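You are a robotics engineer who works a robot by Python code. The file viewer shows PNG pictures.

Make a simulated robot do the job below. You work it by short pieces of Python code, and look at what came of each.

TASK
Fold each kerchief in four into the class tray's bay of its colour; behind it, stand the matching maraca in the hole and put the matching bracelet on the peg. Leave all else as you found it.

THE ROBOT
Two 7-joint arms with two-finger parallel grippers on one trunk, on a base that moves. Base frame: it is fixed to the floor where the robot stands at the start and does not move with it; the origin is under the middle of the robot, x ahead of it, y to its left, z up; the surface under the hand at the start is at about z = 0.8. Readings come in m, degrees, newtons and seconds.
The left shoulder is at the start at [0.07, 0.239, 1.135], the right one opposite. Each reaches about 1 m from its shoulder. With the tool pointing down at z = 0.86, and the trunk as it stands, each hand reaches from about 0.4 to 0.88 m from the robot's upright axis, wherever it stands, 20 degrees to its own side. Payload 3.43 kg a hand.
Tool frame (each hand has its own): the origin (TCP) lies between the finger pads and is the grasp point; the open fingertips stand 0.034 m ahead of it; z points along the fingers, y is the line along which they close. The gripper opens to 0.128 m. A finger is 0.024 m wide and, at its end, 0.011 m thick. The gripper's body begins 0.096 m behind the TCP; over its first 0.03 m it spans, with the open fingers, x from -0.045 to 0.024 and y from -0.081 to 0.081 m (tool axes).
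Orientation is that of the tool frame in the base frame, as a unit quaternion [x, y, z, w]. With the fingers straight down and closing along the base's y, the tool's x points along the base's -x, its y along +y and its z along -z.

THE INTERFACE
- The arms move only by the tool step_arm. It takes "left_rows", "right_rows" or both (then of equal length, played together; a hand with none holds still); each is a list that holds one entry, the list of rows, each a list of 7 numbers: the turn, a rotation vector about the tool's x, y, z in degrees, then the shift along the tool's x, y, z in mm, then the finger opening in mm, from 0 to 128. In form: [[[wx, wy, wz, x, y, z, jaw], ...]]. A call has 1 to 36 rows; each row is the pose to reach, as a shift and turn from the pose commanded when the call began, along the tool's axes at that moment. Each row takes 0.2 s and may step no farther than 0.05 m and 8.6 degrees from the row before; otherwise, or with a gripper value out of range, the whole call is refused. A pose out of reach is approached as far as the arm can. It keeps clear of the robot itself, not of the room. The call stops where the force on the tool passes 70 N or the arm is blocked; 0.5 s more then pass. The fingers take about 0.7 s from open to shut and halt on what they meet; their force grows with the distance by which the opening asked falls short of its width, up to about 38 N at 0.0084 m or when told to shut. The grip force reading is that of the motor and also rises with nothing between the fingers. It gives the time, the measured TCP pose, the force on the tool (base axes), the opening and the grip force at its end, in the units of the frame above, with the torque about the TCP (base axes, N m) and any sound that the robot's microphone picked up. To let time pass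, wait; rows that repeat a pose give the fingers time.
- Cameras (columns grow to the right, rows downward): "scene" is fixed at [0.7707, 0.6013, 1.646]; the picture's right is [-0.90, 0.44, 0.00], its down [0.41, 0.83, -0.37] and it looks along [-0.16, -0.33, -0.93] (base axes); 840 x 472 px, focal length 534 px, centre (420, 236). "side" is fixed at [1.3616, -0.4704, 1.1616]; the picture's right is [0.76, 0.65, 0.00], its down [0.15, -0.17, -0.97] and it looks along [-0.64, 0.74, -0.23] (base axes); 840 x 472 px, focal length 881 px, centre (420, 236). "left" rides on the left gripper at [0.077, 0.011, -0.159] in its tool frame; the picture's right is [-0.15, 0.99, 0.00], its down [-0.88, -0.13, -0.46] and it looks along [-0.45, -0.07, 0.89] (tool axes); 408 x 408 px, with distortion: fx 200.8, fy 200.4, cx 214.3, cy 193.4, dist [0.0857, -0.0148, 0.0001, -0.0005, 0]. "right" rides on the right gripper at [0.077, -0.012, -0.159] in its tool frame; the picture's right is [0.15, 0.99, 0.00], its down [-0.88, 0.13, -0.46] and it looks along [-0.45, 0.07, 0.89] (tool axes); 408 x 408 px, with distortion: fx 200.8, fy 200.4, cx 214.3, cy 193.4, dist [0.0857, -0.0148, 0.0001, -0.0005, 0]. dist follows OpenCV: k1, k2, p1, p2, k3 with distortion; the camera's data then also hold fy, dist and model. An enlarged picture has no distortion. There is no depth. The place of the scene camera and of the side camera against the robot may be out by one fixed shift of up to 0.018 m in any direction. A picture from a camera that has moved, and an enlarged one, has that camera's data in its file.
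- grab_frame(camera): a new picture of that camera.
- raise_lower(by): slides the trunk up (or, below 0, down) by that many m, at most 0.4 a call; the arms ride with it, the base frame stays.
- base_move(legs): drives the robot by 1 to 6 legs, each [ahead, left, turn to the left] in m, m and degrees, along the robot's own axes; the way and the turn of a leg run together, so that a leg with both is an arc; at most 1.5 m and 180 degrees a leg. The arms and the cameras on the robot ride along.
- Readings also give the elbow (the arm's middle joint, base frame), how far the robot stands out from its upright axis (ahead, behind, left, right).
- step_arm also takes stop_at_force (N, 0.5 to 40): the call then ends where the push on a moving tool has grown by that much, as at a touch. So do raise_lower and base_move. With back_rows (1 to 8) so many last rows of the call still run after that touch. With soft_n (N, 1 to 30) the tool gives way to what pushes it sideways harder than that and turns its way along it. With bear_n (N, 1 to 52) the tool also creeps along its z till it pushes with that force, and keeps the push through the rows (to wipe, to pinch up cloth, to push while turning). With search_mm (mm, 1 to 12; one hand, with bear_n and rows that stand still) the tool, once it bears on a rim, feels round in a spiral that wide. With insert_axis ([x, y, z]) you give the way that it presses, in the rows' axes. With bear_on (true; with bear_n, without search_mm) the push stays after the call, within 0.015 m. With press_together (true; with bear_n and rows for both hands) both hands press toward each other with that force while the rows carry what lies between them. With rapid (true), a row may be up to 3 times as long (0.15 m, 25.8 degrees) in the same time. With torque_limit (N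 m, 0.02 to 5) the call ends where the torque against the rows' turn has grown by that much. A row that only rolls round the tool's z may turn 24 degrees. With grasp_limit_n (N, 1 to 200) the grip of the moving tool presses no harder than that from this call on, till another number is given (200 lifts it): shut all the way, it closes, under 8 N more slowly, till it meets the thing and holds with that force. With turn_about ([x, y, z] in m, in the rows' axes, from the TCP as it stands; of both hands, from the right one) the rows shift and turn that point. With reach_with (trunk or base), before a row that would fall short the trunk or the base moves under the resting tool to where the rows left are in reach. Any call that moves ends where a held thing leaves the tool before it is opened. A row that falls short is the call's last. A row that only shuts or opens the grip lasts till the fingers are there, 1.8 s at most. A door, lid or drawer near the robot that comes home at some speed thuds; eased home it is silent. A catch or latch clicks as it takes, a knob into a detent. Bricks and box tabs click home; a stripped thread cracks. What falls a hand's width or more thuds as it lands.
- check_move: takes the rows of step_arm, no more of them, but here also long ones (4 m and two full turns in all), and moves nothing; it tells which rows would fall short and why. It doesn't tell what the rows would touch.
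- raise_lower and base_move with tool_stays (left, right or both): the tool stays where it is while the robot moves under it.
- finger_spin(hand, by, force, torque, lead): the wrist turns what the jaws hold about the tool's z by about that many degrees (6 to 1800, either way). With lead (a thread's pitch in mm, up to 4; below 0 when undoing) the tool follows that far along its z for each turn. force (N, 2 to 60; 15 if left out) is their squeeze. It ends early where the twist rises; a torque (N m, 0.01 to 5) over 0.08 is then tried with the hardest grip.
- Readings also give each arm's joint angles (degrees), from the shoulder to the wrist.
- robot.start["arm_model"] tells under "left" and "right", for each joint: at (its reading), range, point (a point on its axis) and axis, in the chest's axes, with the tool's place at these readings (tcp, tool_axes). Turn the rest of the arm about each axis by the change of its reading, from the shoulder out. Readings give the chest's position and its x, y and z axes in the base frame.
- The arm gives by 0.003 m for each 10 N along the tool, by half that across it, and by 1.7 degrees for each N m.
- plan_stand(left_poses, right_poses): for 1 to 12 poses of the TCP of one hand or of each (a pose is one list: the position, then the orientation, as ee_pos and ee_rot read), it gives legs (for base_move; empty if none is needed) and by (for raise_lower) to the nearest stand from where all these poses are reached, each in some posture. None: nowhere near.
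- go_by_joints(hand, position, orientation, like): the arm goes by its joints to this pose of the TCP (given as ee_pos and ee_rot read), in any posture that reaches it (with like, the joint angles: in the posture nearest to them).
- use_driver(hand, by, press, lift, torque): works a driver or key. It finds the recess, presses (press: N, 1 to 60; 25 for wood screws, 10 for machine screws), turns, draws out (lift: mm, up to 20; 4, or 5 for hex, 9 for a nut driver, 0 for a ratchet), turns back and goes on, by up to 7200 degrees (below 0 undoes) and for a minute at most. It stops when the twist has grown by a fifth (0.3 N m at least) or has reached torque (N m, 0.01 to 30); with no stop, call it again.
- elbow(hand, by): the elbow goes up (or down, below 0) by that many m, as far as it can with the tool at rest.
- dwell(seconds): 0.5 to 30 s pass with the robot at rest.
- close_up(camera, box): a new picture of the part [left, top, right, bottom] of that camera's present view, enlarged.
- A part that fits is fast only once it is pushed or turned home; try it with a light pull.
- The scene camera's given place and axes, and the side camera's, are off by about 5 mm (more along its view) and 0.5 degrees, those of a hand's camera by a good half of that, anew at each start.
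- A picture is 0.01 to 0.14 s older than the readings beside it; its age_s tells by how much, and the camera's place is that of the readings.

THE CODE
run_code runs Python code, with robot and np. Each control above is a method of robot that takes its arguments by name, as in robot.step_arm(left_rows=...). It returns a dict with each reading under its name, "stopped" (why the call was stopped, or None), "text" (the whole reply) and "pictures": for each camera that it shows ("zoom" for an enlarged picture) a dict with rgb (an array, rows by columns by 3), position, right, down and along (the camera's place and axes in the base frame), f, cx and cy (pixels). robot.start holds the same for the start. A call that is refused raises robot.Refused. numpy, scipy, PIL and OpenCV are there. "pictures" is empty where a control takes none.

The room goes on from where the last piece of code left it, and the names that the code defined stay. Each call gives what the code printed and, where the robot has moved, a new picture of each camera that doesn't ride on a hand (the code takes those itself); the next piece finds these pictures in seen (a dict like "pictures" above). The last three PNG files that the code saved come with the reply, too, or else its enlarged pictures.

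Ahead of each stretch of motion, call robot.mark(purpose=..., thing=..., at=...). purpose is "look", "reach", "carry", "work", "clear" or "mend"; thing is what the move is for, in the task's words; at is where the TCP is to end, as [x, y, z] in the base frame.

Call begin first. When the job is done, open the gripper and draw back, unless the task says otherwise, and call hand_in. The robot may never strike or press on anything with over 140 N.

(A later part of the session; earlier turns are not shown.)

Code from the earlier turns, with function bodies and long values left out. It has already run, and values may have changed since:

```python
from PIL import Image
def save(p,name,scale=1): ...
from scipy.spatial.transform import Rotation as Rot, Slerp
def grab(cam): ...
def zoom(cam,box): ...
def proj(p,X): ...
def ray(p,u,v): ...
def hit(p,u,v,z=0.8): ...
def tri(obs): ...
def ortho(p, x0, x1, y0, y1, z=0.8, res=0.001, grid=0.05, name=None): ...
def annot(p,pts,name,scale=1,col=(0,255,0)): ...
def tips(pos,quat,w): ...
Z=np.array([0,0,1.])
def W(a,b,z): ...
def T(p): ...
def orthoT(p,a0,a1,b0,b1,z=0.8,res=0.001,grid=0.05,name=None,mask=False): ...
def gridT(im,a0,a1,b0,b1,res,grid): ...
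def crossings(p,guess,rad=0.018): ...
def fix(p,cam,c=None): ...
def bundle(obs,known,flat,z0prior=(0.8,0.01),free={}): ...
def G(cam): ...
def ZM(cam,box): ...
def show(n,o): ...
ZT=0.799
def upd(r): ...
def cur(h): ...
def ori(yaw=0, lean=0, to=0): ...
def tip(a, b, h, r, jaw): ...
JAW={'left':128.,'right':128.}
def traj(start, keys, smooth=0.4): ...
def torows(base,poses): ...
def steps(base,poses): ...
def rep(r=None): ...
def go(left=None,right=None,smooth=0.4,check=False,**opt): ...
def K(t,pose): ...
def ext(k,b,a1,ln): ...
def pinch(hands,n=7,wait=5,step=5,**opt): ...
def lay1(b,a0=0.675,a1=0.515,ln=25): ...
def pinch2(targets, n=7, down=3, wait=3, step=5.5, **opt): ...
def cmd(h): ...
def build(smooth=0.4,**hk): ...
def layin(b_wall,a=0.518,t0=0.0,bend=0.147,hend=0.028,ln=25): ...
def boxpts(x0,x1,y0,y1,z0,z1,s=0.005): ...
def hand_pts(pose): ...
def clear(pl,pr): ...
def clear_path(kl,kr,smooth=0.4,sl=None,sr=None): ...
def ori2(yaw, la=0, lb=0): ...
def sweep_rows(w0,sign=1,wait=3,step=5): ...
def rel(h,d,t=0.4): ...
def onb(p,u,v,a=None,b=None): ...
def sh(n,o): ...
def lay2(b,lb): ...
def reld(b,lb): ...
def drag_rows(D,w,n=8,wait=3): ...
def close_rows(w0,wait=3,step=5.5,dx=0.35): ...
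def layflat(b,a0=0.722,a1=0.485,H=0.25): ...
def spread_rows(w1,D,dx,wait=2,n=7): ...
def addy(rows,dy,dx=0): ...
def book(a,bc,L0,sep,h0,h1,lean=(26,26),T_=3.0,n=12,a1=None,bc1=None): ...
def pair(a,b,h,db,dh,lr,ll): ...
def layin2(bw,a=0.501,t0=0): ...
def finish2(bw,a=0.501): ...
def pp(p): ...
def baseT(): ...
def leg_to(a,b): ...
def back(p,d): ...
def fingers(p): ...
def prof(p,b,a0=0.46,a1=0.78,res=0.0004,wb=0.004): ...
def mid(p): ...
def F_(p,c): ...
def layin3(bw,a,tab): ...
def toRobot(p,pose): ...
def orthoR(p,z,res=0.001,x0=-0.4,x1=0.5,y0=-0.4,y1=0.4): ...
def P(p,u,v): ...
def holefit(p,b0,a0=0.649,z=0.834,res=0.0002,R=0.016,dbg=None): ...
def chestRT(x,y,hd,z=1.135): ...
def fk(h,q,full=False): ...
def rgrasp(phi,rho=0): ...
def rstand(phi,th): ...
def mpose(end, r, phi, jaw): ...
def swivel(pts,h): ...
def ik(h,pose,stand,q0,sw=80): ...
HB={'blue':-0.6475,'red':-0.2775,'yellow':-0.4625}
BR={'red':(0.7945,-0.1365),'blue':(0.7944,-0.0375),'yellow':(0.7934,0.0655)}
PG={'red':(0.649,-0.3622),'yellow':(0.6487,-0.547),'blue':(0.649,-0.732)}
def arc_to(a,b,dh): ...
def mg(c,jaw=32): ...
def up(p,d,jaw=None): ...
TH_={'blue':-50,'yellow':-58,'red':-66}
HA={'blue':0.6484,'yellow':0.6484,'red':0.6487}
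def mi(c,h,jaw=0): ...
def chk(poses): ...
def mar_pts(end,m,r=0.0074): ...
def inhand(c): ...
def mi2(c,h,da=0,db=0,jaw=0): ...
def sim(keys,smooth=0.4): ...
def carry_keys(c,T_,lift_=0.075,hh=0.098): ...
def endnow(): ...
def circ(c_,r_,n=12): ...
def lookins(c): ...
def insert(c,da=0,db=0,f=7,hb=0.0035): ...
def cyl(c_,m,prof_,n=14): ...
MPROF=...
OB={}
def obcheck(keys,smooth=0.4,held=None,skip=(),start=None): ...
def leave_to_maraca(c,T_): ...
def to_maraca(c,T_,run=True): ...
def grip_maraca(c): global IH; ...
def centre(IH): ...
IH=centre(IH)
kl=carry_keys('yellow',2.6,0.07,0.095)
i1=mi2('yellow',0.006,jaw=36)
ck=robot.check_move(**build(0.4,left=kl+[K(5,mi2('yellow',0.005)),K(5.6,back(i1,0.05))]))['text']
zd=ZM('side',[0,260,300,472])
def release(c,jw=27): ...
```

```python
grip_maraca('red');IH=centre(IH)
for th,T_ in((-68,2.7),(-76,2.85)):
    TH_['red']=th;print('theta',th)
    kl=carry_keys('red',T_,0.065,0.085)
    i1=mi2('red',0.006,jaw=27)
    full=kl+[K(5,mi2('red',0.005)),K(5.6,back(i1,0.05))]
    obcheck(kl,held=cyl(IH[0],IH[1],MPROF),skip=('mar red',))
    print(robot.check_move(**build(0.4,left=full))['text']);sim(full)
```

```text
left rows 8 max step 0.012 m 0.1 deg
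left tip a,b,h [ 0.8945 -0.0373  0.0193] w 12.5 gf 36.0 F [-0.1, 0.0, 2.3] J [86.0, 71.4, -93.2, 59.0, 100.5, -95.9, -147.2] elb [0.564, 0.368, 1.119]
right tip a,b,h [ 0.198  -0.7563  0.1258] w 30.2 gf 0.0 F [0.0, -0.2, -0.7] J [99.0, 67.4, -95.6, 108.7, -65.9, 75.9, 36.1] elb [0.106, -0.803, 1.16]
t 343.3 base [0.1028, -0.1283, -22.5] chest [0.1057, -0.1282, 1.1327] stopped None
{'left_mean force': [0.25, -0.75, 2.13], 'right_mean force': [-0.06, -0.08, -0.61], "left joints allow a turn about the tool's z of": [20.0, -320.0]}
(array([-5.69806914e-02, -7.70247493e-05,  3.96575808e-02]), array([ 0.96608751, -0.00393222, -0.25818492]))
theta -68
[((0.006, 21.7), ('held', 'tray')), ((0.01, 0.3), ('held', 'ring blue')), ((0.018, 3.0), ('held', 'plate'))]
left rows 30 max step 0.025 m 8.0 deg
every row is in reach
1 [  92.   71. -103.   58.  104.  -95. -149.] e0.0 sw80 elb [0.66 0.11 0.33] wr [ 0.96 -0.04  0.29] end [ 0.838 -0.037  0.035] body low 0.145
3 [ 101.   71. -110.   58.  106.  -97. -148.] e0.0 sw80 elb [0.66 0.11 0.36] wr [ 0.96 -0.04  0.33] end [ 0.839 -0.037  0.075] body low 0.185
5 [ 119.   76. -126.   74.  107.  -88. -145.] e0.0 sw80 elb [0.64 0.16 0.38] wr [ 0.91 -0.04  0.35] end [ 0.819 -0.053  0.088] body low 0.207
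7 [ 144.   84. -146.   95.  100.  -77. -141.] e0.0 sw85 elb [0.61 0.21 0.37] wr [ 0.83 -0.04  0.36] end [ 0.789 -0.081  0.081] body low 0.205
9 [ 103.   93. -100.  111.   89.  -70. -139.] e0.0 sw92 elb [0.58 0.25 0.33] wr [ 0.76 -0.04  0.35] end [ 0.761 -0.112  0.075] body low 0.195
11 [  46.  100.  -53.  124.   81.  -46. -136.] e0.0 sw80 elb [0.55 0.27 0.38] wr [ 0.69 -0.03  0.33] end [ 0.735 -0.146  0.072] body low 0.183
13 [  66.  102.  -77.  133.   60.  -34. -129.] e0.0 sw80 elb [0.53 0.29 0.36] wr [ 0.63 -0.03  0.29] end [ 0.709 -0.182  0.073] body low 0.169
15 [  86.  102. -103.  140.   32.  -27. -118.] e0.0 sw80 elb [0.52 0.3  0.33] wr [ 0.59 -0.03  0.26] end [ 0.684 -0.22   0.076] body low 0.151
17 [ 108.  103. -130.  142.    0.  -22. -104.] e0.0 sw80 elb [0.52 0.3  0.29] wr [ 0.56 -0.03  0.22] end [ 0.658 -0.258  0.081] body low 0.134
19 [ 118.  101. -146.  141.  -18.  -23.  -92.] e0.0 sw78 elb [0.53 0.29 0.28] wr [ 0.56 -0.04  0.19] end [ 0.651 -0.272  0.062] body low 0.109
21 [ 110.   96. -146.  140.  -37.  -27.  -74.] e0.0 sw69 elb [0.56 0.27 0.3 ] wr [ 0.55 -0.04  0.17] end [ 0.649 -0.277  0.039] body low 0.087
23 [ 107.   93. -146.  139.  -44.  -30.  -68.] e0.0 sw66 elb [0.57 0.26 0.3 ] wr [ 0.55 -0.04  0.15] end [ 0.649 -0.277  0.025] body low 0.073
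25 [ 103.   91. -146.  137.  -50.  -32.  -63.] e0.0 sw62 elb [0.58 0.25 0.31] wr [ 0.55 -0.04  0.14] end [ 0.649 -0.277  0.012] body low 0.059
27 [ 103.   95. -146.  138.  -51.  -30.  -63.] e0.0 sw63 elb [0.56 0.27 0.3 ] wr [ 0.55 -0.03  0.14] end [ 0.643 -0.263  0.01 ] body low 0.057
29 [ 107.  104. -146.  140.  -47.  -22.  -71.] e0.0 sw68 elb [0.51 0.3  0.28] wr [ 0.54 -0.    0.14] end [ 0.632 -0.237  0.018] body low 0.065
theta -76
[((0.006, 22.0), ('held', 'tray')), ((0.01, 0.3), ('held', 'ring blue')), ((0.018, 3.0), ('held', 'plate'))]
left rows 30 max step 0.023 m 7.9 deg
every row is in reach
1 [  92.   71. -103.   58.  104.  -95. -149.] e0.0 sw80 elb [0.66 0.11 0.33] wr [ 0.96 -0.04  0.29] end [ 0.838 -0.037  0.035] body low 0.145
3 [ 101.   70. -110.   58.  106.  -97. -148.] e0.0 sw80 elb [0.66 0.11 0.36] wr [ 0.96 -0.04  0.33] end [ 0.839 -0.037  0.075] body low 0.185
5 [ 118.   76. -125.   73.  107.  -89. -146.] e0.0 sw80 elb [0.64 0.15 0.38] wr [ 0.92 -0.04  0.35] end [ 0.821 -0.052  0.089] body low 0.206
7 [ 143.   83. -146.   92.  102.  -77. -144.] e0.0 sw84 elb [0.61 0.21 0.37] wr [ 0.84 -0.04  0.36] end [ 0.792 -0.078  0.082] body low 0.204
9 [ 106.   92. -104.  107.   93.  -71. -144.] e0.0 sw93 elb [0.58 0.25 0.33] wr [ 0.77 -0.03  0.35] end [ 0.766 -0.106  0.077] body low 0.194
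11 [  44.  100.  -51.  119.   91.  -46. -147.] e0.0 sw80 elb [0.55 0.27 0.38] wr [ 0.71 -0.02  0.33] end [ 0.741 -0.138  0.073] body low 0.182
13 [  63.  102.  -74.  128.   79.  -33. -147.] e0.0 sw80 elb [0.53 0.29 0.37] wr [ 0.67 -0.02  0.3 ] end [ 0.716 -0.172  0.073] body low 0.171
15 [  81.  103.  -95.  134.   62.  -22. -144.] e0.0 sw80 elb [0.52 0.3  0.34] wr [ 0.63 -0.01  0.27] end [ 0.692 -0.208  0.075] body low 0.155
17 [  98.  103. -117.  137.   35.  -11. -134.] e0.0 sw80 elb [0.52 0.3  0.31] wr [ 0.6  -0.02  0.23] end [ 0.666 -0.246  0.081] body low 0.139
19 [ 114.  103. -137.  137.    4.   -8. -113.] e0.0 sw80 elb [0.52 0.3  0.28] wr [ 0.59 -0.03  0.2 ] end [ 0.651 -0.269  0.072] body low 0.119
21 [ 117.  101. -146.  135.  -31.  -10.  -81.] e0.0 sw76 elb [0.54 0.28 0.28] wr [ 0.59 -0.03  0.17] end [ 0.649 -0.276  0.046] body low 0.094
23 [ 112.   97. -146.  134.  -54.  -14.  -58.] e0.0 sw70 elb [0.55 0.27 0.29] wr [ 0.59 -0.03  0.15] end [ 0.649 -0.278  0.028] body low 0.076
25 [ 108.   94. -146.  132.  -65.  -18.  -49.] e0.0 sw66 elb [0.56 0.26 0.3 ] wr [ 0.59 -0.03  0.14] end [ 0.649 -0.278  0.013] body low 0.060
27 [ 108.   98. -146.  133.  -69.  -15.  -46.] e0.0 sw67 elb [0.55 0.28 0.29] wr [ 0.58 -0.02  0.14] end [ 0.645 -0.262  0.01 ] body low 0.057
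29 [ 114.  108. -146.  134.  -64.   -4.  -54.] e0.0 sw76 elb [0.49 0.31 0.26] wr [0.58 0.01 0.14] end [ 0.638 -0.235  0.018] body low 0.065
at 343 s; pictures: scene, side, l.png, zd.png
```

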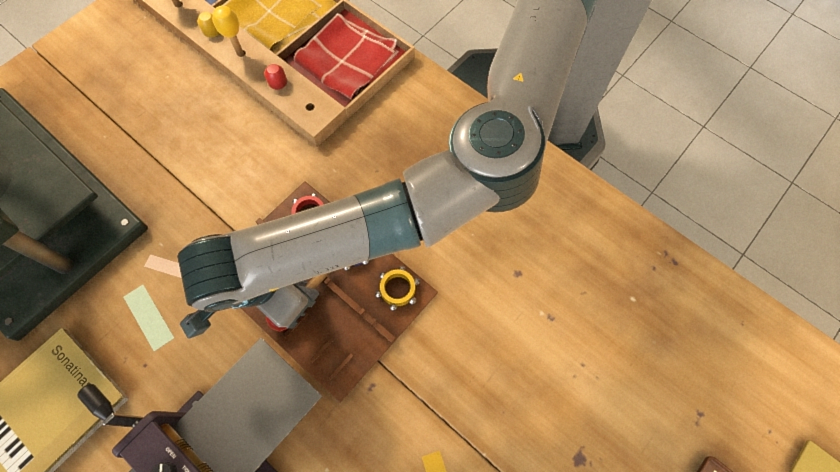

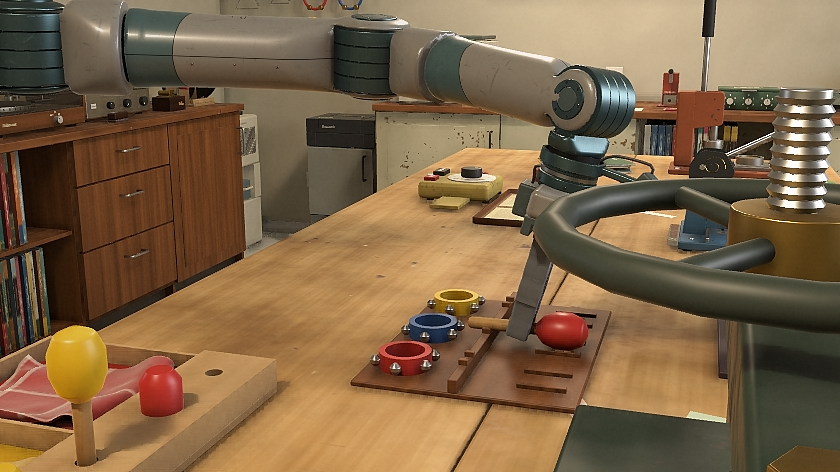

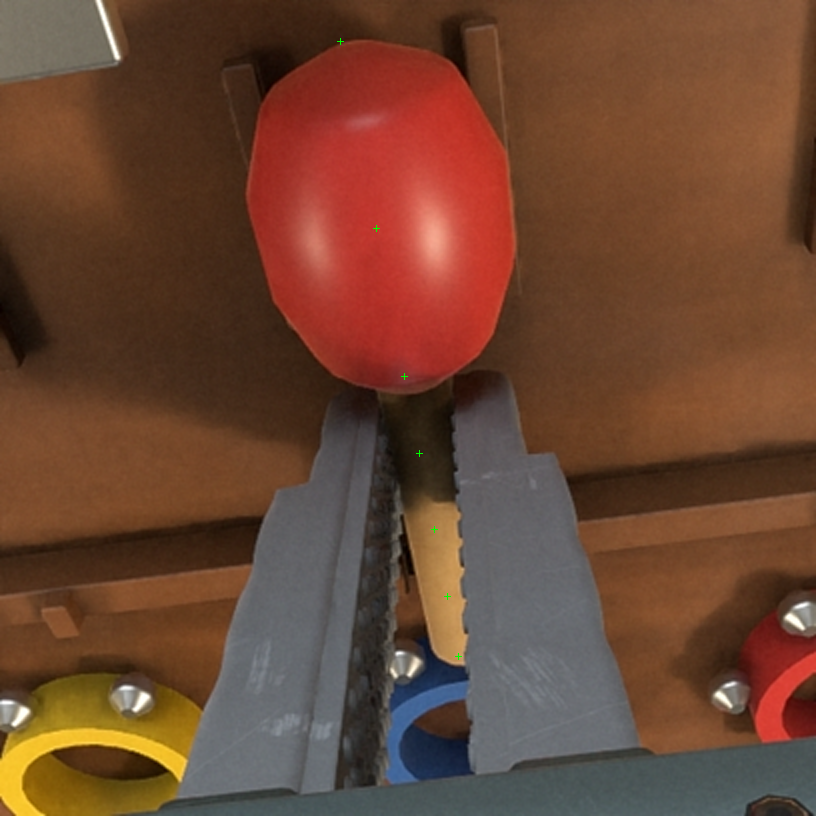

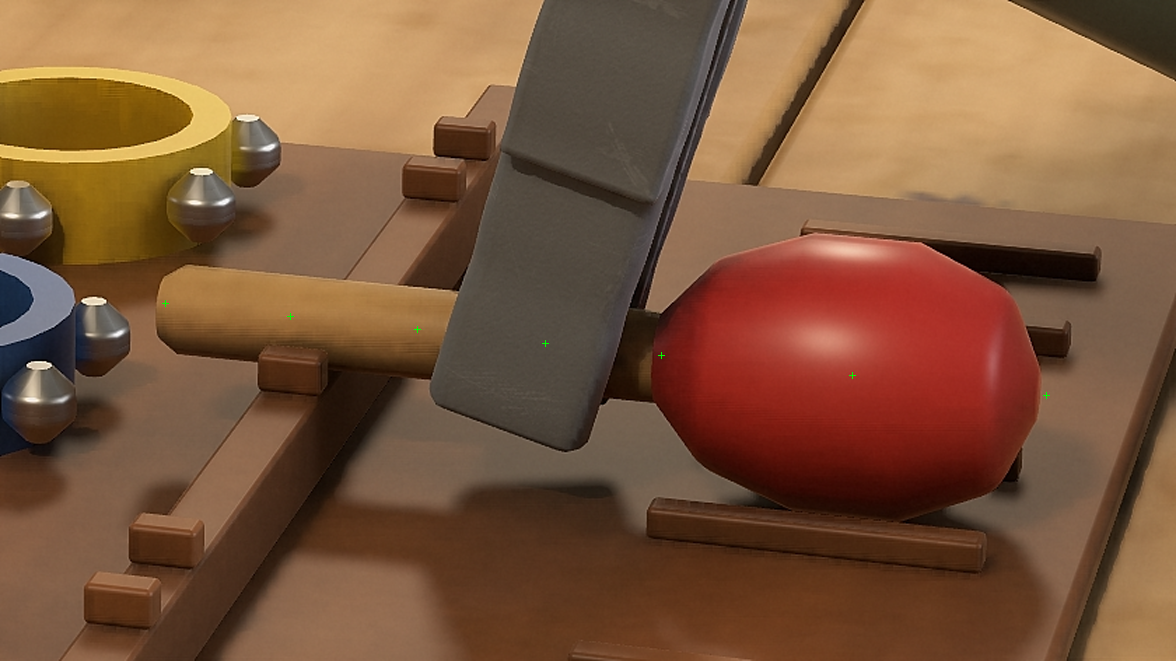

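```python
TH_['red']=-72
kl=carry_keys('red',2.8,0.065,0.085)
ck=robot.check_move(**build(0.4,left=kl))['text'];print(ck)
if 'every row' in ck:
    robot.mark(purpose='carry',thing='red maraca',at=[float(x) for x in mi2('red',0.005)[0]])
    go(left=kl);V=lookins('red')
```

```text
left rows 22 max step 0.024 m 7.9 deg
every row is in reach
left rows 22 max step 0.024 m 7.9 deg
left tip a,b,h [ 0.6526 -0.2863  0.0995] w 12.5 gf 35.9 F [5.3, -4.8, -2.3] J [112.4, 97.2, -145.9, 137.8, -38.8, -20.4, -72.9] elb [0.402, 0.47, 1.097]
right tip a,b,h [ 0.1978 -0.7566  0.1257] w 30.2 gf 0.1 F [0.1, 0.0, -1.3] J [98.8, 67.3, -95.8, 108.6, -66.0, 75.7, 35.9] elb [0.107, -0.803, 1.162]
t 348.9 base [0.1028, -0.1283, -22.5] chest [0.1047, -0.1282, 1.1346] stopped None
{"left joints allow a turn about the tool's z of": [110.0, -240.0]}
end [ 0.6496 -0.2777  0.043 ] axis [0.0013 0.0025 1.    ]
at 349 s; pictures: scene, side, left.png, scene.png, side.png
```

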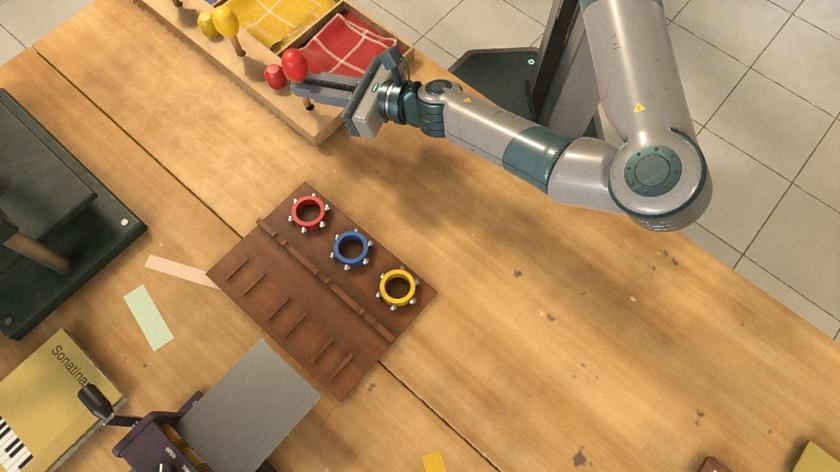

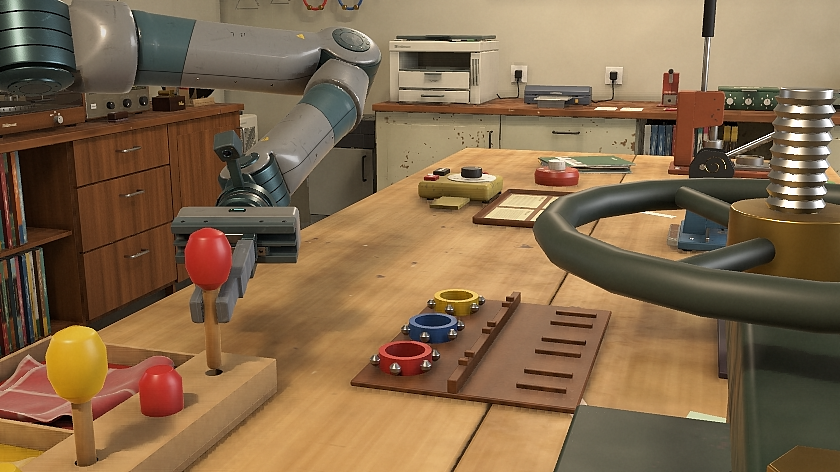

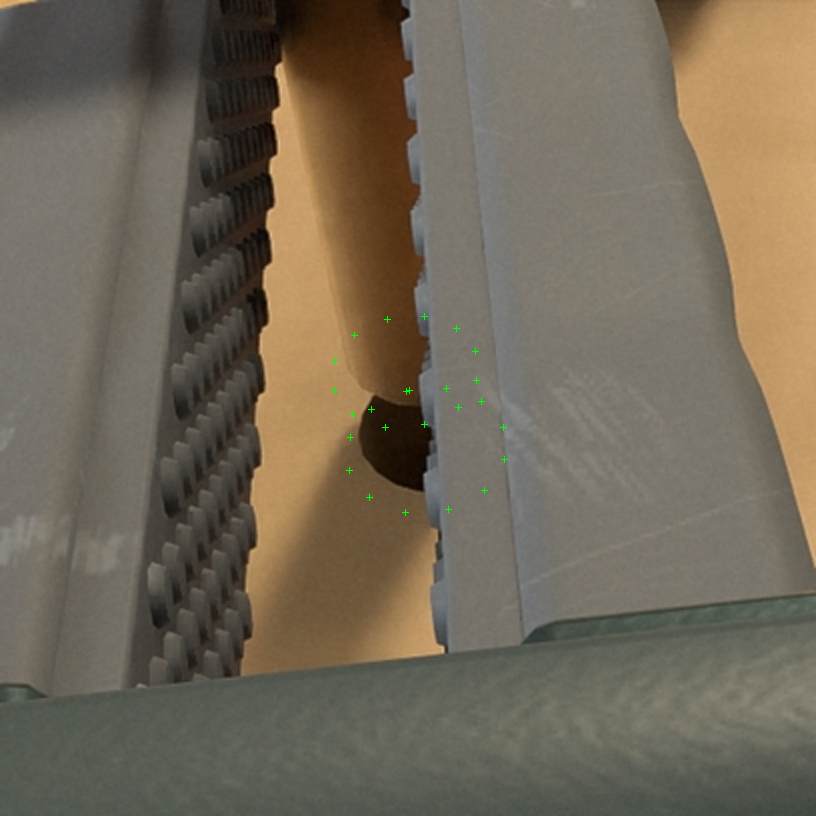

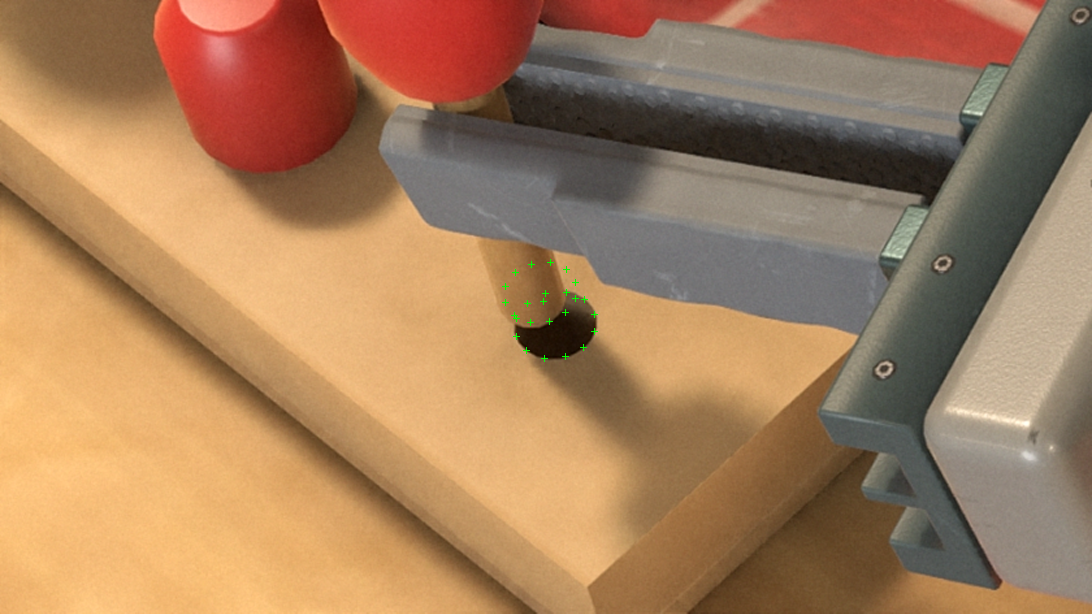

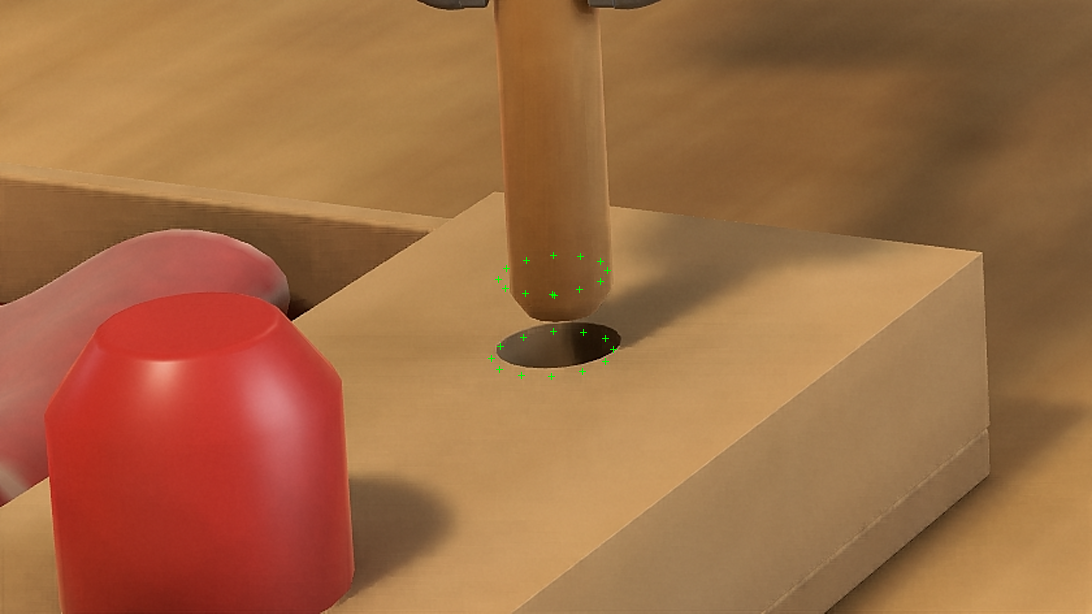

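```python
insert('red',da=0.0003,db=0.0,f=6)
zd=ZM('side',[60,220,380,400]);save(zd,'zd.png',1.3)
```

```text
left rows 9 max step 0.005 m 0.0 deg
left tip a,b,h [ 0.6521 -0.2864  0.0904] w 12.5 gf 36.0 F [4.9, -4.8, -2.5] J [109.3, 95.6, -145.2, 137.0, -44.5, -22.0, -67.4] elb [0.411, 0.467, 1.102]
right tip a,b,h [ 0.1976 -0.7564  0.1257] w 30.2 gf 0.0 F [-0.4, 0.2, -0.9] J [98.8, 67.3, -95.8, 108.6, -66.0, 75.7, 35.9] elb [0.107, -0.803, 1.162]
t 350.3 base [0.1028, -0.1283, -22.5] chest [0.1044, -0.1282, 1.1346] stopped stopped in row 5 (left hand): the force on the tool changed by as much as was asked; the commanded pose now lies on the row's line, as far along as the tool got
{"left joints allow a turn about the tool's z of": [110.0, -240.0], 'stopped in row 5 (left hand)': "the force on the tool changed by as much as was asked; the commanded pose now lies on the row's line, as far along as the tool got"}
end [ 0.6489 -0.2777  0.0339] axis [0.0044 0.0015 1.    ] dF [-0.4  0.2 -0.2]
at 350 s; pictures: scene, side, zd.png
```

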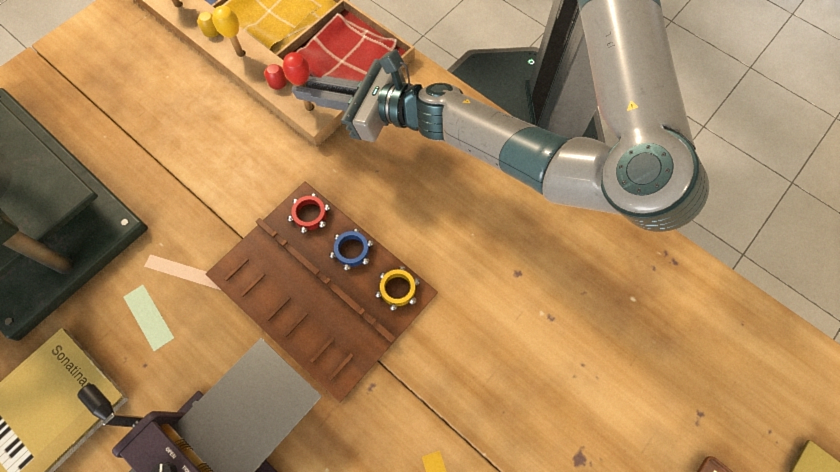

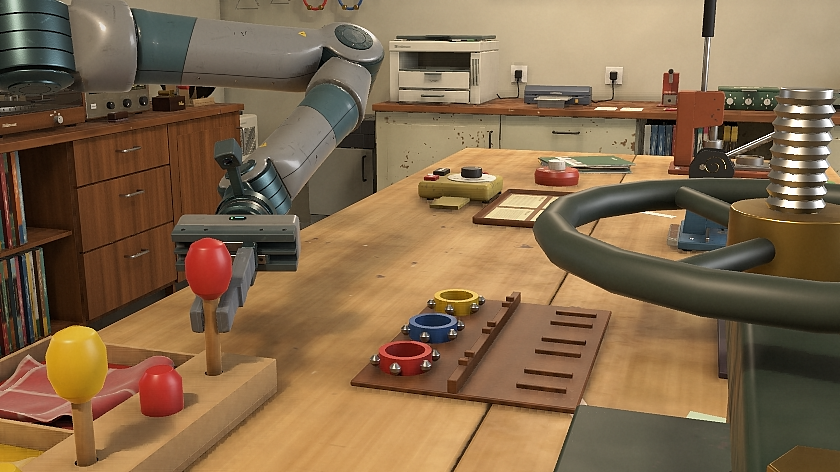

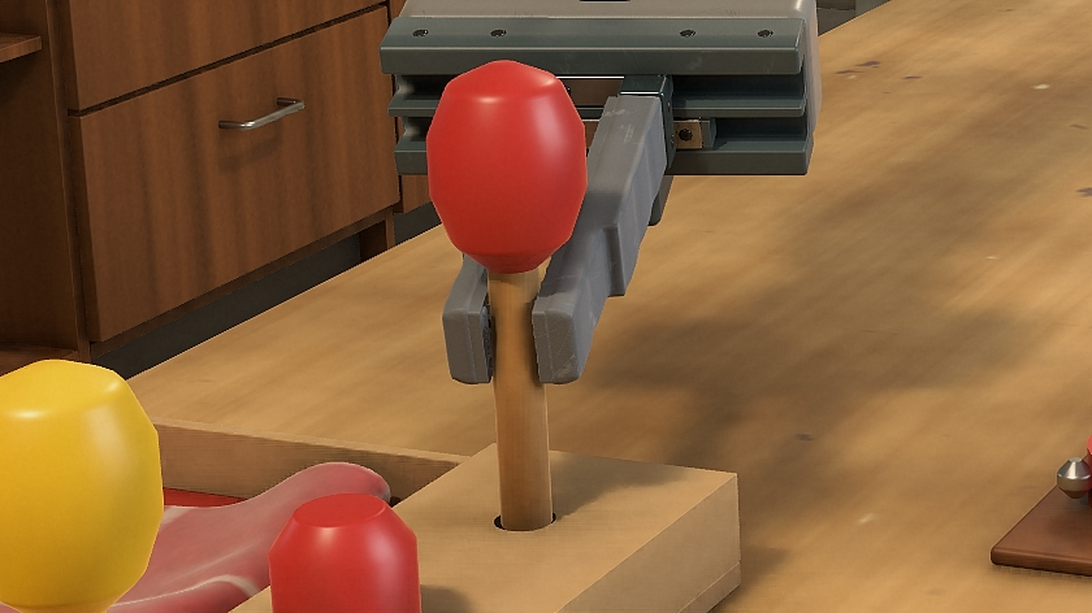

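```python
for cam,half in(('left',22),('scene',16),('side',18)):
    p=G(cam);u,v=proj(p,W(HA['red'],HB['red'],ZT+0.037))[0];H_,W_=p['rgb'].shape[:2];hw=half*W_/H_
    z=ZM(cam,[int(u-hw),int(v-half),int(u+hw),int(v+half)]);V[cam]=z
    im=np.clip((z['rgb']/255.)**0.7*255,0,255).astype(np.uint8);Image.fromarray(im).resize((int(W_*(2 if cam=='left' else 1.2)),int(H_*(2 if cam=='left' else 1.2))),Image.LANCZOS).save(cam+'.png')
    o=proj(z,W(HA['red'],HB['red'],ZT+0.034))[0];print(cam,'a+',(proj(z,W(HA['red']+0.001,HB['red'],ZT+0.034))[0]-o).round(1),'b+',(proj(z,W(HA['red'],HB['red']+0.001,ZT+0.034))[0]-o).round(1))
```

```text
left a+ [-7.5 -1. ] b+ [-2.  6.]
scene a+ [-5.8  5.1] b+ [5.7 4.5]
side a+ [12.1  1.6] b+ [ 7.2 -5. ]
at 350 s; pictures: left.png, scene.png, side.png
```

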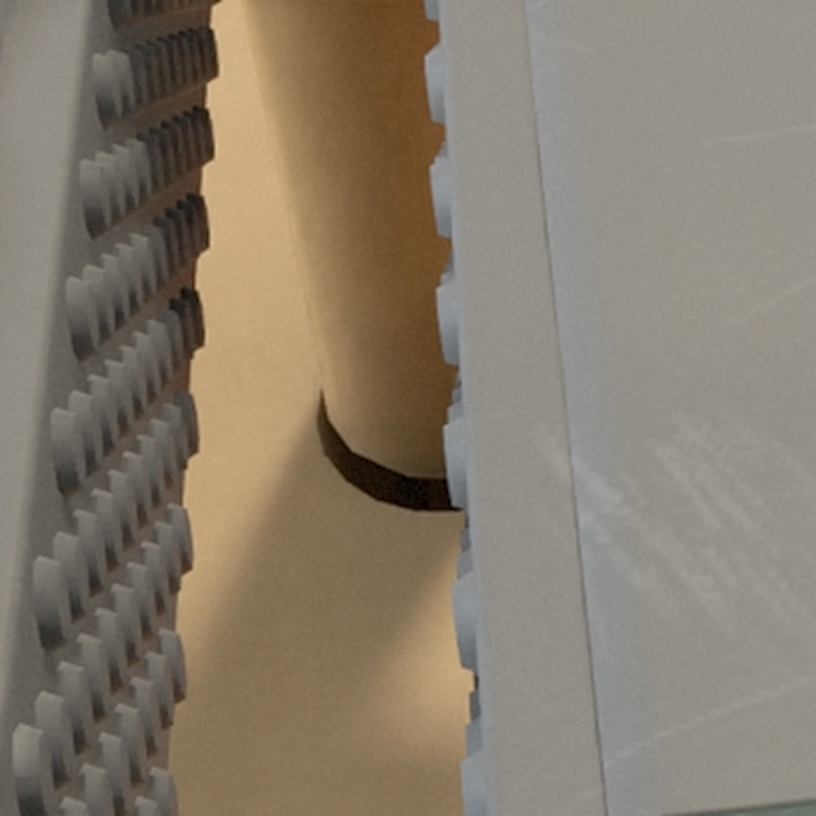

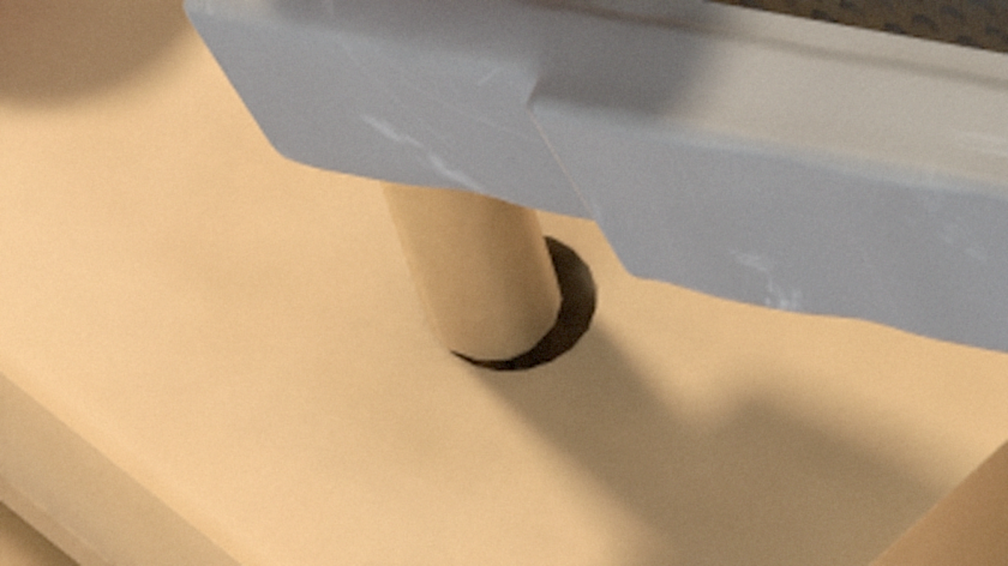

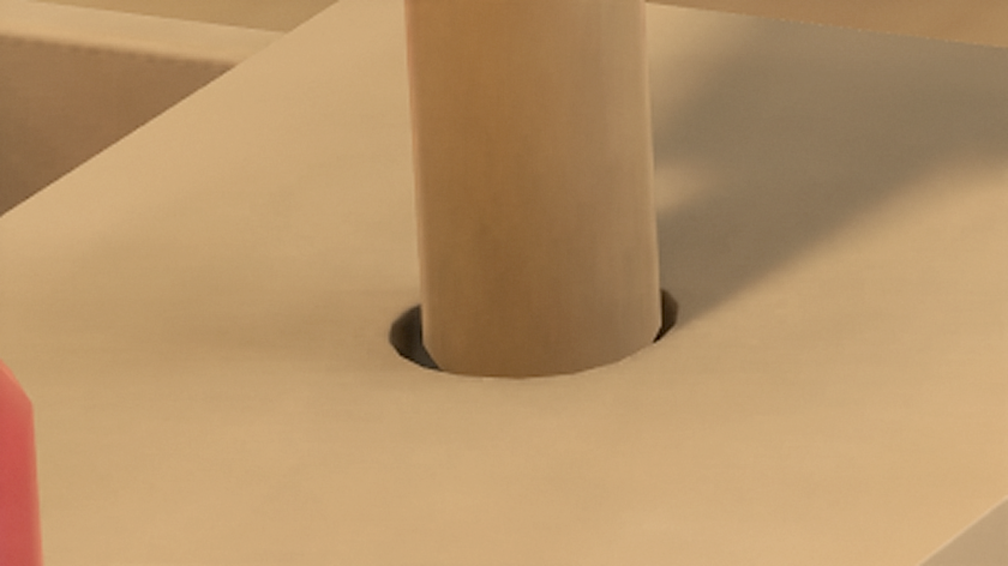

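```python
p0=cmd('left');sft=W(-0.0014,0.0014,0)
robot.mark(purpose='carry',thing='red maraca',at=[float(x) for x in p0[0]+sft-Z*0.026])
go(left=[K(0.2,(p0[0]+sft+Z*0.0005,p0[1],0)),K(0.4,(p0[0]+sft-Z*0.001,p0[1],0)),K(1.7,(p0[0]+sft-Z*0.029,p0[1],0))],smooth=0.1,stop_at_force=6)
e,m=endnow();print('end',(T(e)-[0,0,ZT]).round(4),'axis',T(m).round(4))
zd=ZM('side',[60,220,380,400]);save(zd,'zd.png',1.3)
```

```text
left rows 9 max step 0.004 m 0.0 deg
left tip a,b,h [ 0.6512 -0.2845  0.066 ] w 12.5 gf 36.0 F [5.9, -4.7, -1.1] J [100.9, 92.0, -143.4, 134.9, -57.9, -27.3, -55.6] elb [0.432, 0.459, 1.11]
right tip a,b,h [ 0.1978 -0.7566  0.1255] w 30.2 gf 0.0 F [-0.5, 0.1, -0.9] J [98.8, 67.3, -95.8, 108.6, -66.0, 75.6, 35.9] elb [0.107, -0.803, 1.162]
t 353.0 base [0.1029, -0.1283, -22.5] chest [0.1048, -0.1283, 1.1349] stopped stopped in row 9 (left hand): the force on the tool changed by as much as was asked; the commanded pose now lies on the row's line, as far along as the tool got
{"left joints allow a turn about the tool's z of": [110.0, -230.0], 'stopped in row 9 (left hand)': "the force on the tool changed by as much as was asked; the commanded pose now lies on the row's line, as far along as the tool got"}
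end [ 0.6481 -0.2759  0.0095] axis [0.0025 0.0036 1.    ]
at 353 s; pictures: scene, side, zd.png
```

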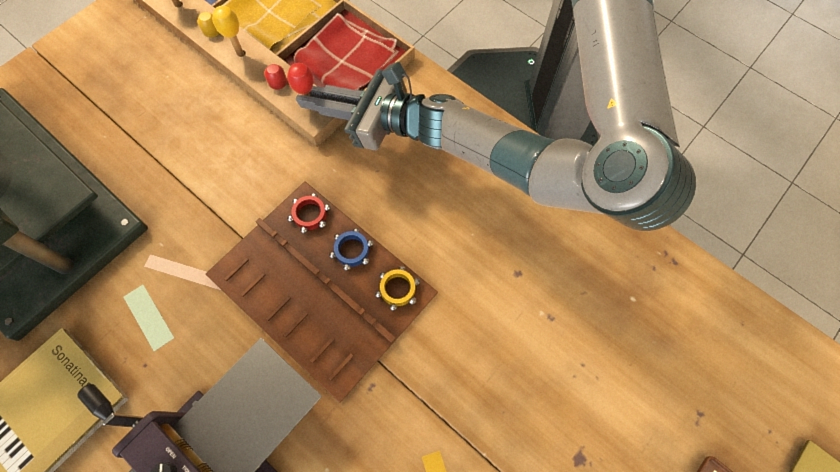

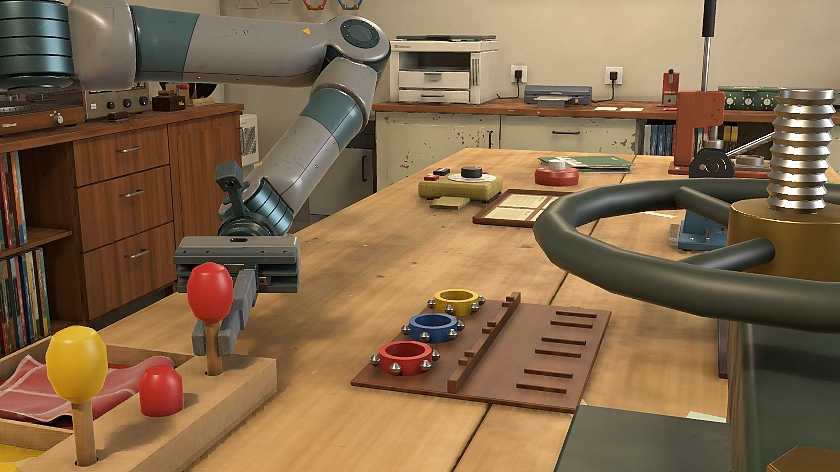

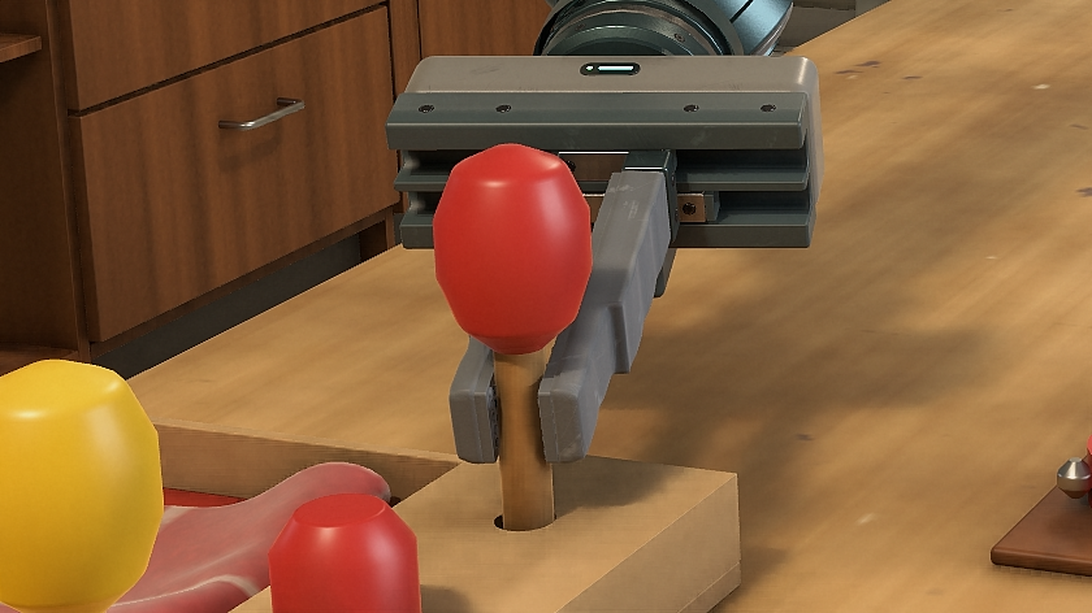

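```python
OB['mar red']=cyl(W(HA['red'],HB['red'],ZT+0.006),Z,MPROF)
release('red',30)
save(G('left'),'l.png',1.6)
RO={'red':ori(-150),'yellow':ori(-90),'blue':ori(-90,17,90)}
def rg(c,jaw=78,h=0.0085):
    r=RO[c];ctr=W(*BR[c],ZT+0.0148);z=r.apply([0,0,1]);d=(0.0148-h-0.012*np.sqrt(1-z[2]**2))/-z[2]
    return (ctr+z*(d-0.034),r,jaw)
g=rg('red');o=cmd('left')
kl=[K(0.3,up(back(o,0.015),0.02,36)),K(2.9,(g[0]+W(-0.012,-0.008,0.06),Rot.from_rotvec(Z*np.radians(-3))*g[1],78)),K(3.3,back(g,0.035))]
obcheck(kl);print(robot.check_move(**build(0.4,left=kl))['text']);sim(kl)
```

```text
left rows 5 max step 0.020 m 0.0 deg
left tip a,b,h [ 0.6358 -0.2389  0.0781] w 30.6 gf 0.1 F [6.2, -4.5, -2.2] J [88.8, 101.6, -130.5, 137.7, -65.4, -20.5, -51.1] elb [0.364, 0.483, 1.115]
right tip a,b,h [ 0.1976 -0.7566  0.1256] w 30.2 gf 0.1 F [-0.1, 0.0, -1.1] J [98.8, 67.3, -95.8, 108.5, -66.0, 75.7, 35.9] elb [0.107, -0.803, 1.162]
t 354.9 base [0.1028, -0.1283, -22.6] chest [0.1044, -0.1281, 1.1347] stopped None
{"left joints allow a turn about the tool's z of": [120.0, -250.0]}
[((0.02, 19.0), ('fing', 'ring red')), ((0.022, 4.7), ('fing', 'mar red')), ((0.029, 19.0), ('fing', 'ring blue')), ((0.032, 0.3), ('fing', 'tray'))]
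left rows 19 max step 0.013 m 9.0 deg
left hand would fall short: row 6, 7 (row 6: joint 4 at its end (1 is at the shoulder); short by 0.011 m and 10.0 degrees; another posture of the arm reaches the last pose; with reach_with the robot looks for a place from which the rows are in reach)
1 [ 106.  108. -141.  138.  -50.  -12.  -67.] e0.0 sw72 elb [0.49 0.32 0.28] wr [0.55 0.01 0.15] end [ 0.632 -0.228  0.026] body low 0.073
3 [ 110.  114. -137.  141.    6.  -12. -118.] e0.0 sw80 elb [0.46 0.33 0.26] wr [0.55 0.02 0.18] end [ 0.633 -0.213  0.043] body low 0.095
5 [ 118.  114. -136.  143.   33.  -30. -128.] e4.5 sw88 elb [0.46 0.33 0.24] wr [0.55 0.   0.21] end [ 0.647 -0.2    0.042] body low 0.111
7 [ 119.  107. -131.  143.   41.  -47. -113.] e5.4 sw90 elb [0.51 0.31 0.26] wr [ 0.57 -0.03  0.25] end [ 0.661 -0.188  0.041] body low 0.129
9 [ 69.  97. -81. 140.  47. -55. -92.] e0.0 sw81 elb [0.56 0.27 0.35] wr [ 0.59 -0.06  0.28] end [ 0.675 -0.18   0.044] body low 0.144
11 [  7.  95. -15. 133.  64. -63. -87.] e0.0 sw81 elb [0.59 0.24 0.37] wr [ 0.64 -0.09  0.31] end [ 0.689 -0.174  0.048] body low 0.161
13 [-34.  99.  27. 121.  80. -70. -84.] e0.0 sw80 elb [0.61 0.2  0.39] wr [ 0.7  -0.12  0.33] end [ 0.706 -0.171  0.054] body low 0.179
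15 [-54. 103.  48. 108.  92. -79. -83.] e0.0 sw80 elb [0.63 0.17 0.39] wr [ 0.76 -0.14  0.34] end [ 0.726 -0.17   0.06 ] body low 0.193
17 [-64. 103.  56. 102.  94. -81. -82.] e0.0 sw80 elb [0.64 0.16 0.37] wr [ 0.79 -0.14  0.32] end [ 0.741 -0.167  0.045] body low 0.181
19 [-65. 103.  56. 101.  94. -80. -82.] e0.0 sw79 elb [0.64 0.16 0.37] wr [ 0.79 -0.14  0.31] end [ 0.745 -0.165  0.038] body low 0.174
at 355 s; pictures: scene, side, l.png
```

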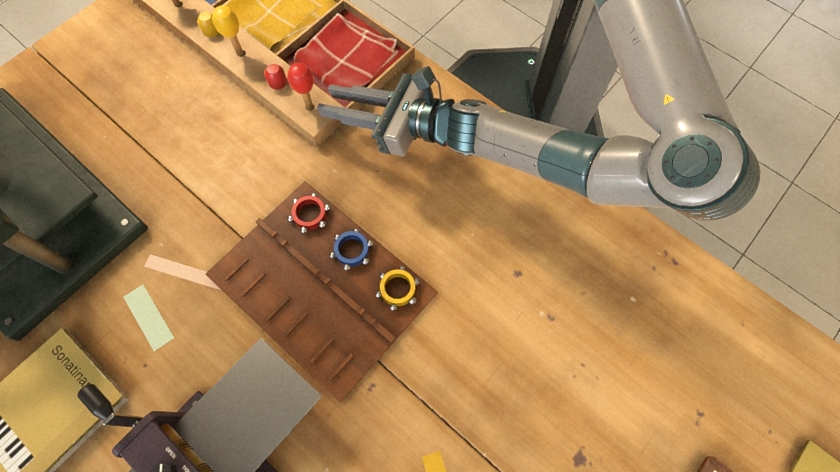

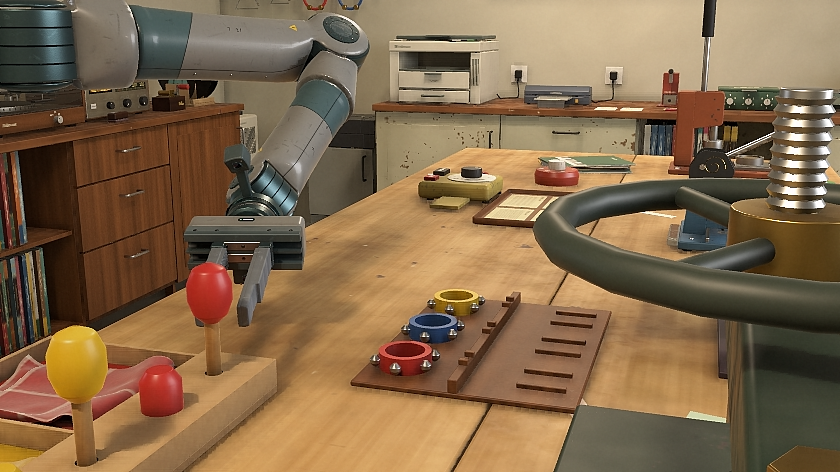

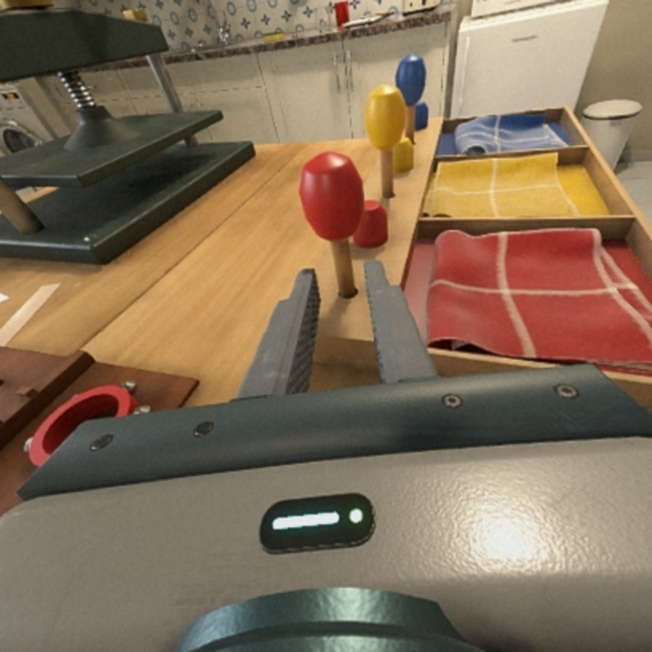

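```python
g=rg('red');o=cmd('left')
rm=Rot.from_rotvec(Z*np.radians(18))*rstand(48,-72)
kl=[K(0.25,up(back(o,0.008),0.015,34)),K(1.15,(W(0.715,-0.172,ZT+0.135),rm,52)),K(3.3,(g[0]+W(-0.004,-0.004,0.055),Rot.from_rotvec(Z*np.radians(-3))*g[1],78)),K(3.6,back(g,0.035))]
obcheck(kl);print(robot.check_move(**build(0.4,left=kl))['text']);sim(kl)
```

```text
[((0.019, 3.7), ('fing', 'mar red')), ((0.02, 20.0), ('fing', 'ring red')), ((0.029, 20.0), ('fing', 'ring blue')), ((0.032, 0.3), ('fing', 'tray'))]
left rows 20 max step 0.022 m 8.3 deg
every row is in reach
1 [ 108.  108. -143.  138.  -48.  -11.  -70.] e0.0 sw72 elb [0.49 0.32 0.27] wr [0.55 0.01 0.15] end [ 0.632 -0.229  0.025] body low 0.073
3 [ 108.  111. -133.  140.   18.  -14. -129.] e0.0 sw80 elb [0.47 0.33 0.27] wr [0.56 0.01 0.19] end [ 0.644 -0.212  0.042] body low 0.102
5 [  88.  105. -104.  140.   44.  -31. -137.] e0.0 sw80 elb [0.51 0.31 0.33] wr [ 0.59 -0.01  0.26] end [ 0.678 -0.184  0.053] body low 0.143
7 [  57.  100.  -67.  136.   60.  -45. -135.] e0.0 sw80 elb [0.55 0.28 0.37] wr [ 0.62 -0.05  0.31] end [ 0.703 -0.16   0.065] body low 0.176
9 [  31.   98.  -39.  133.   65.  -55. -122.] e0.0 sw80 elb [0.57 0.25 0.38] wr [ 0.64 -0.07  0.32] end [ 0.707 -0.155  0.063] body low 0.183
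11 [  -1.   98.   -5.  128.   71.  -63. -110.] e0.0 sw80 elb [0.59 0.23 0.39] wr [ 0.66 -0.1   0.33] end [ 0.71  -0.154  0.06 ] body low 0.187
13 [ -27.   99.   21.  122.   78.  -69. -101.] e0.0 sw80 elb [0.61 0.21 0.39] wr [ 0.69 -0.12  0.34] end [ 0.716 -0.156  0.059] body low 0.188
15 [-45. 101.  39. 114.  86. -75. -93.] e0.0 sw80 elb [0.62 0.18 0.39] wr [ 0.73 -0.13  0.34] end [ 0.724 -0.16   0.058] body low 0.190
17 [-57. 103.  51. 105.  93. -80. -86.] e0.0 sw80 elb [0.64 0.16 0.38] wr [ 0.78 -0.14  0.33] end [ 0.736 -0.165  0.057] body low 0.192
19 [-65. 103.  57. 101.  94. -81. -82.] e0.0 sw80 elb [0.64 0.16 0.37] wr [ 0.79 -0.14  0.32] end [ 0.744 -0.165  0.042] body low 0.177
at 355 s; pictures: scene, side
```

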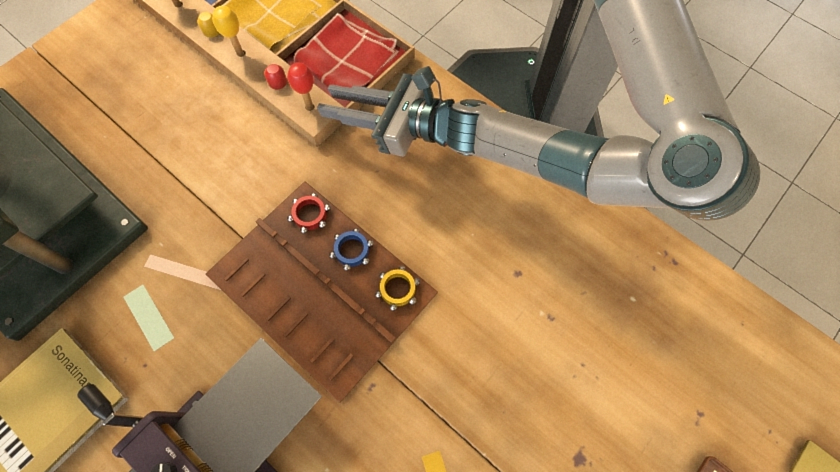

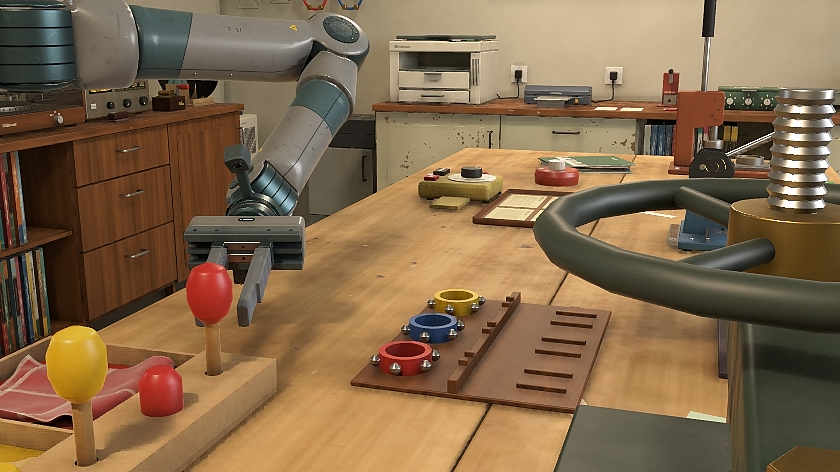

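```python
poses=traj(cmd('left'),kl,0.4)
later=[g,up(g,0.1),tip(*PG['red'],0.1,ori(-100),56),tip(*PG['red'],0.039,ori(-100),56),tip(*PG['red'],0.17,ori(-100),76),up(rg('yellow'),0.05),rg('yellow'),tip(*PG['yellow'],0.17,ori(-90),56),tip(*PG['yellow'],0.039,ori(-90),56),up(rg('blue'),0.05),tip(*PG['blue'],0.17,RO['blue'],56),tip(*PG['blue'],0.041,RO['blue'],56)]
print(robot.check_move(left_rows=[torows(cmd('left'),poses+later)])['text'])
robot.mark(purpose='reach',thing='red bracelet',at=[float(x) for x in g[0]])
go(left=kl)
def ringlook(c,g):
    Lz=ZM('left',[110,100,320,310]);annot(Lz,np.vstack([fingers((g[0],g[1],57)),circ(W(*BR[c],ZT+0.0245),0.0285)]),'l.png',2)
ringlook('red',g)
```

```text
every row is in reach
left rows 20 max step 0.022 m 8.3 deg
left tip a,b,h [ 0.7958 -0.137   0.0446] w 77.8 gf 0.1 F [-0.6, -0.4, 0.5] J [43.2, 72.4, -34.0, 101.9, 79.2, -102.6, -83.0] elb [0.524, 0.393, 1.047]
right tip a,b,h [ 0.1978 -0.7565  0.1257] w 30.2 gf 0.1 F [-0.2, 0.0, -1.0] J [98.8, 67.4, -95.8, 108.8, -66.1, 75.6, 36.0] elb [0.106, -0.803, 1.162]
t 359.8 base [0.1028, -0.1283, -22.5] chest [0.1055, -0.1284, 1.1355] stopped None
{"left joints allow a turn about the tool's z of": [90.0, -250.0]}
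at 360 s; pictures: scene, side, l.png
```

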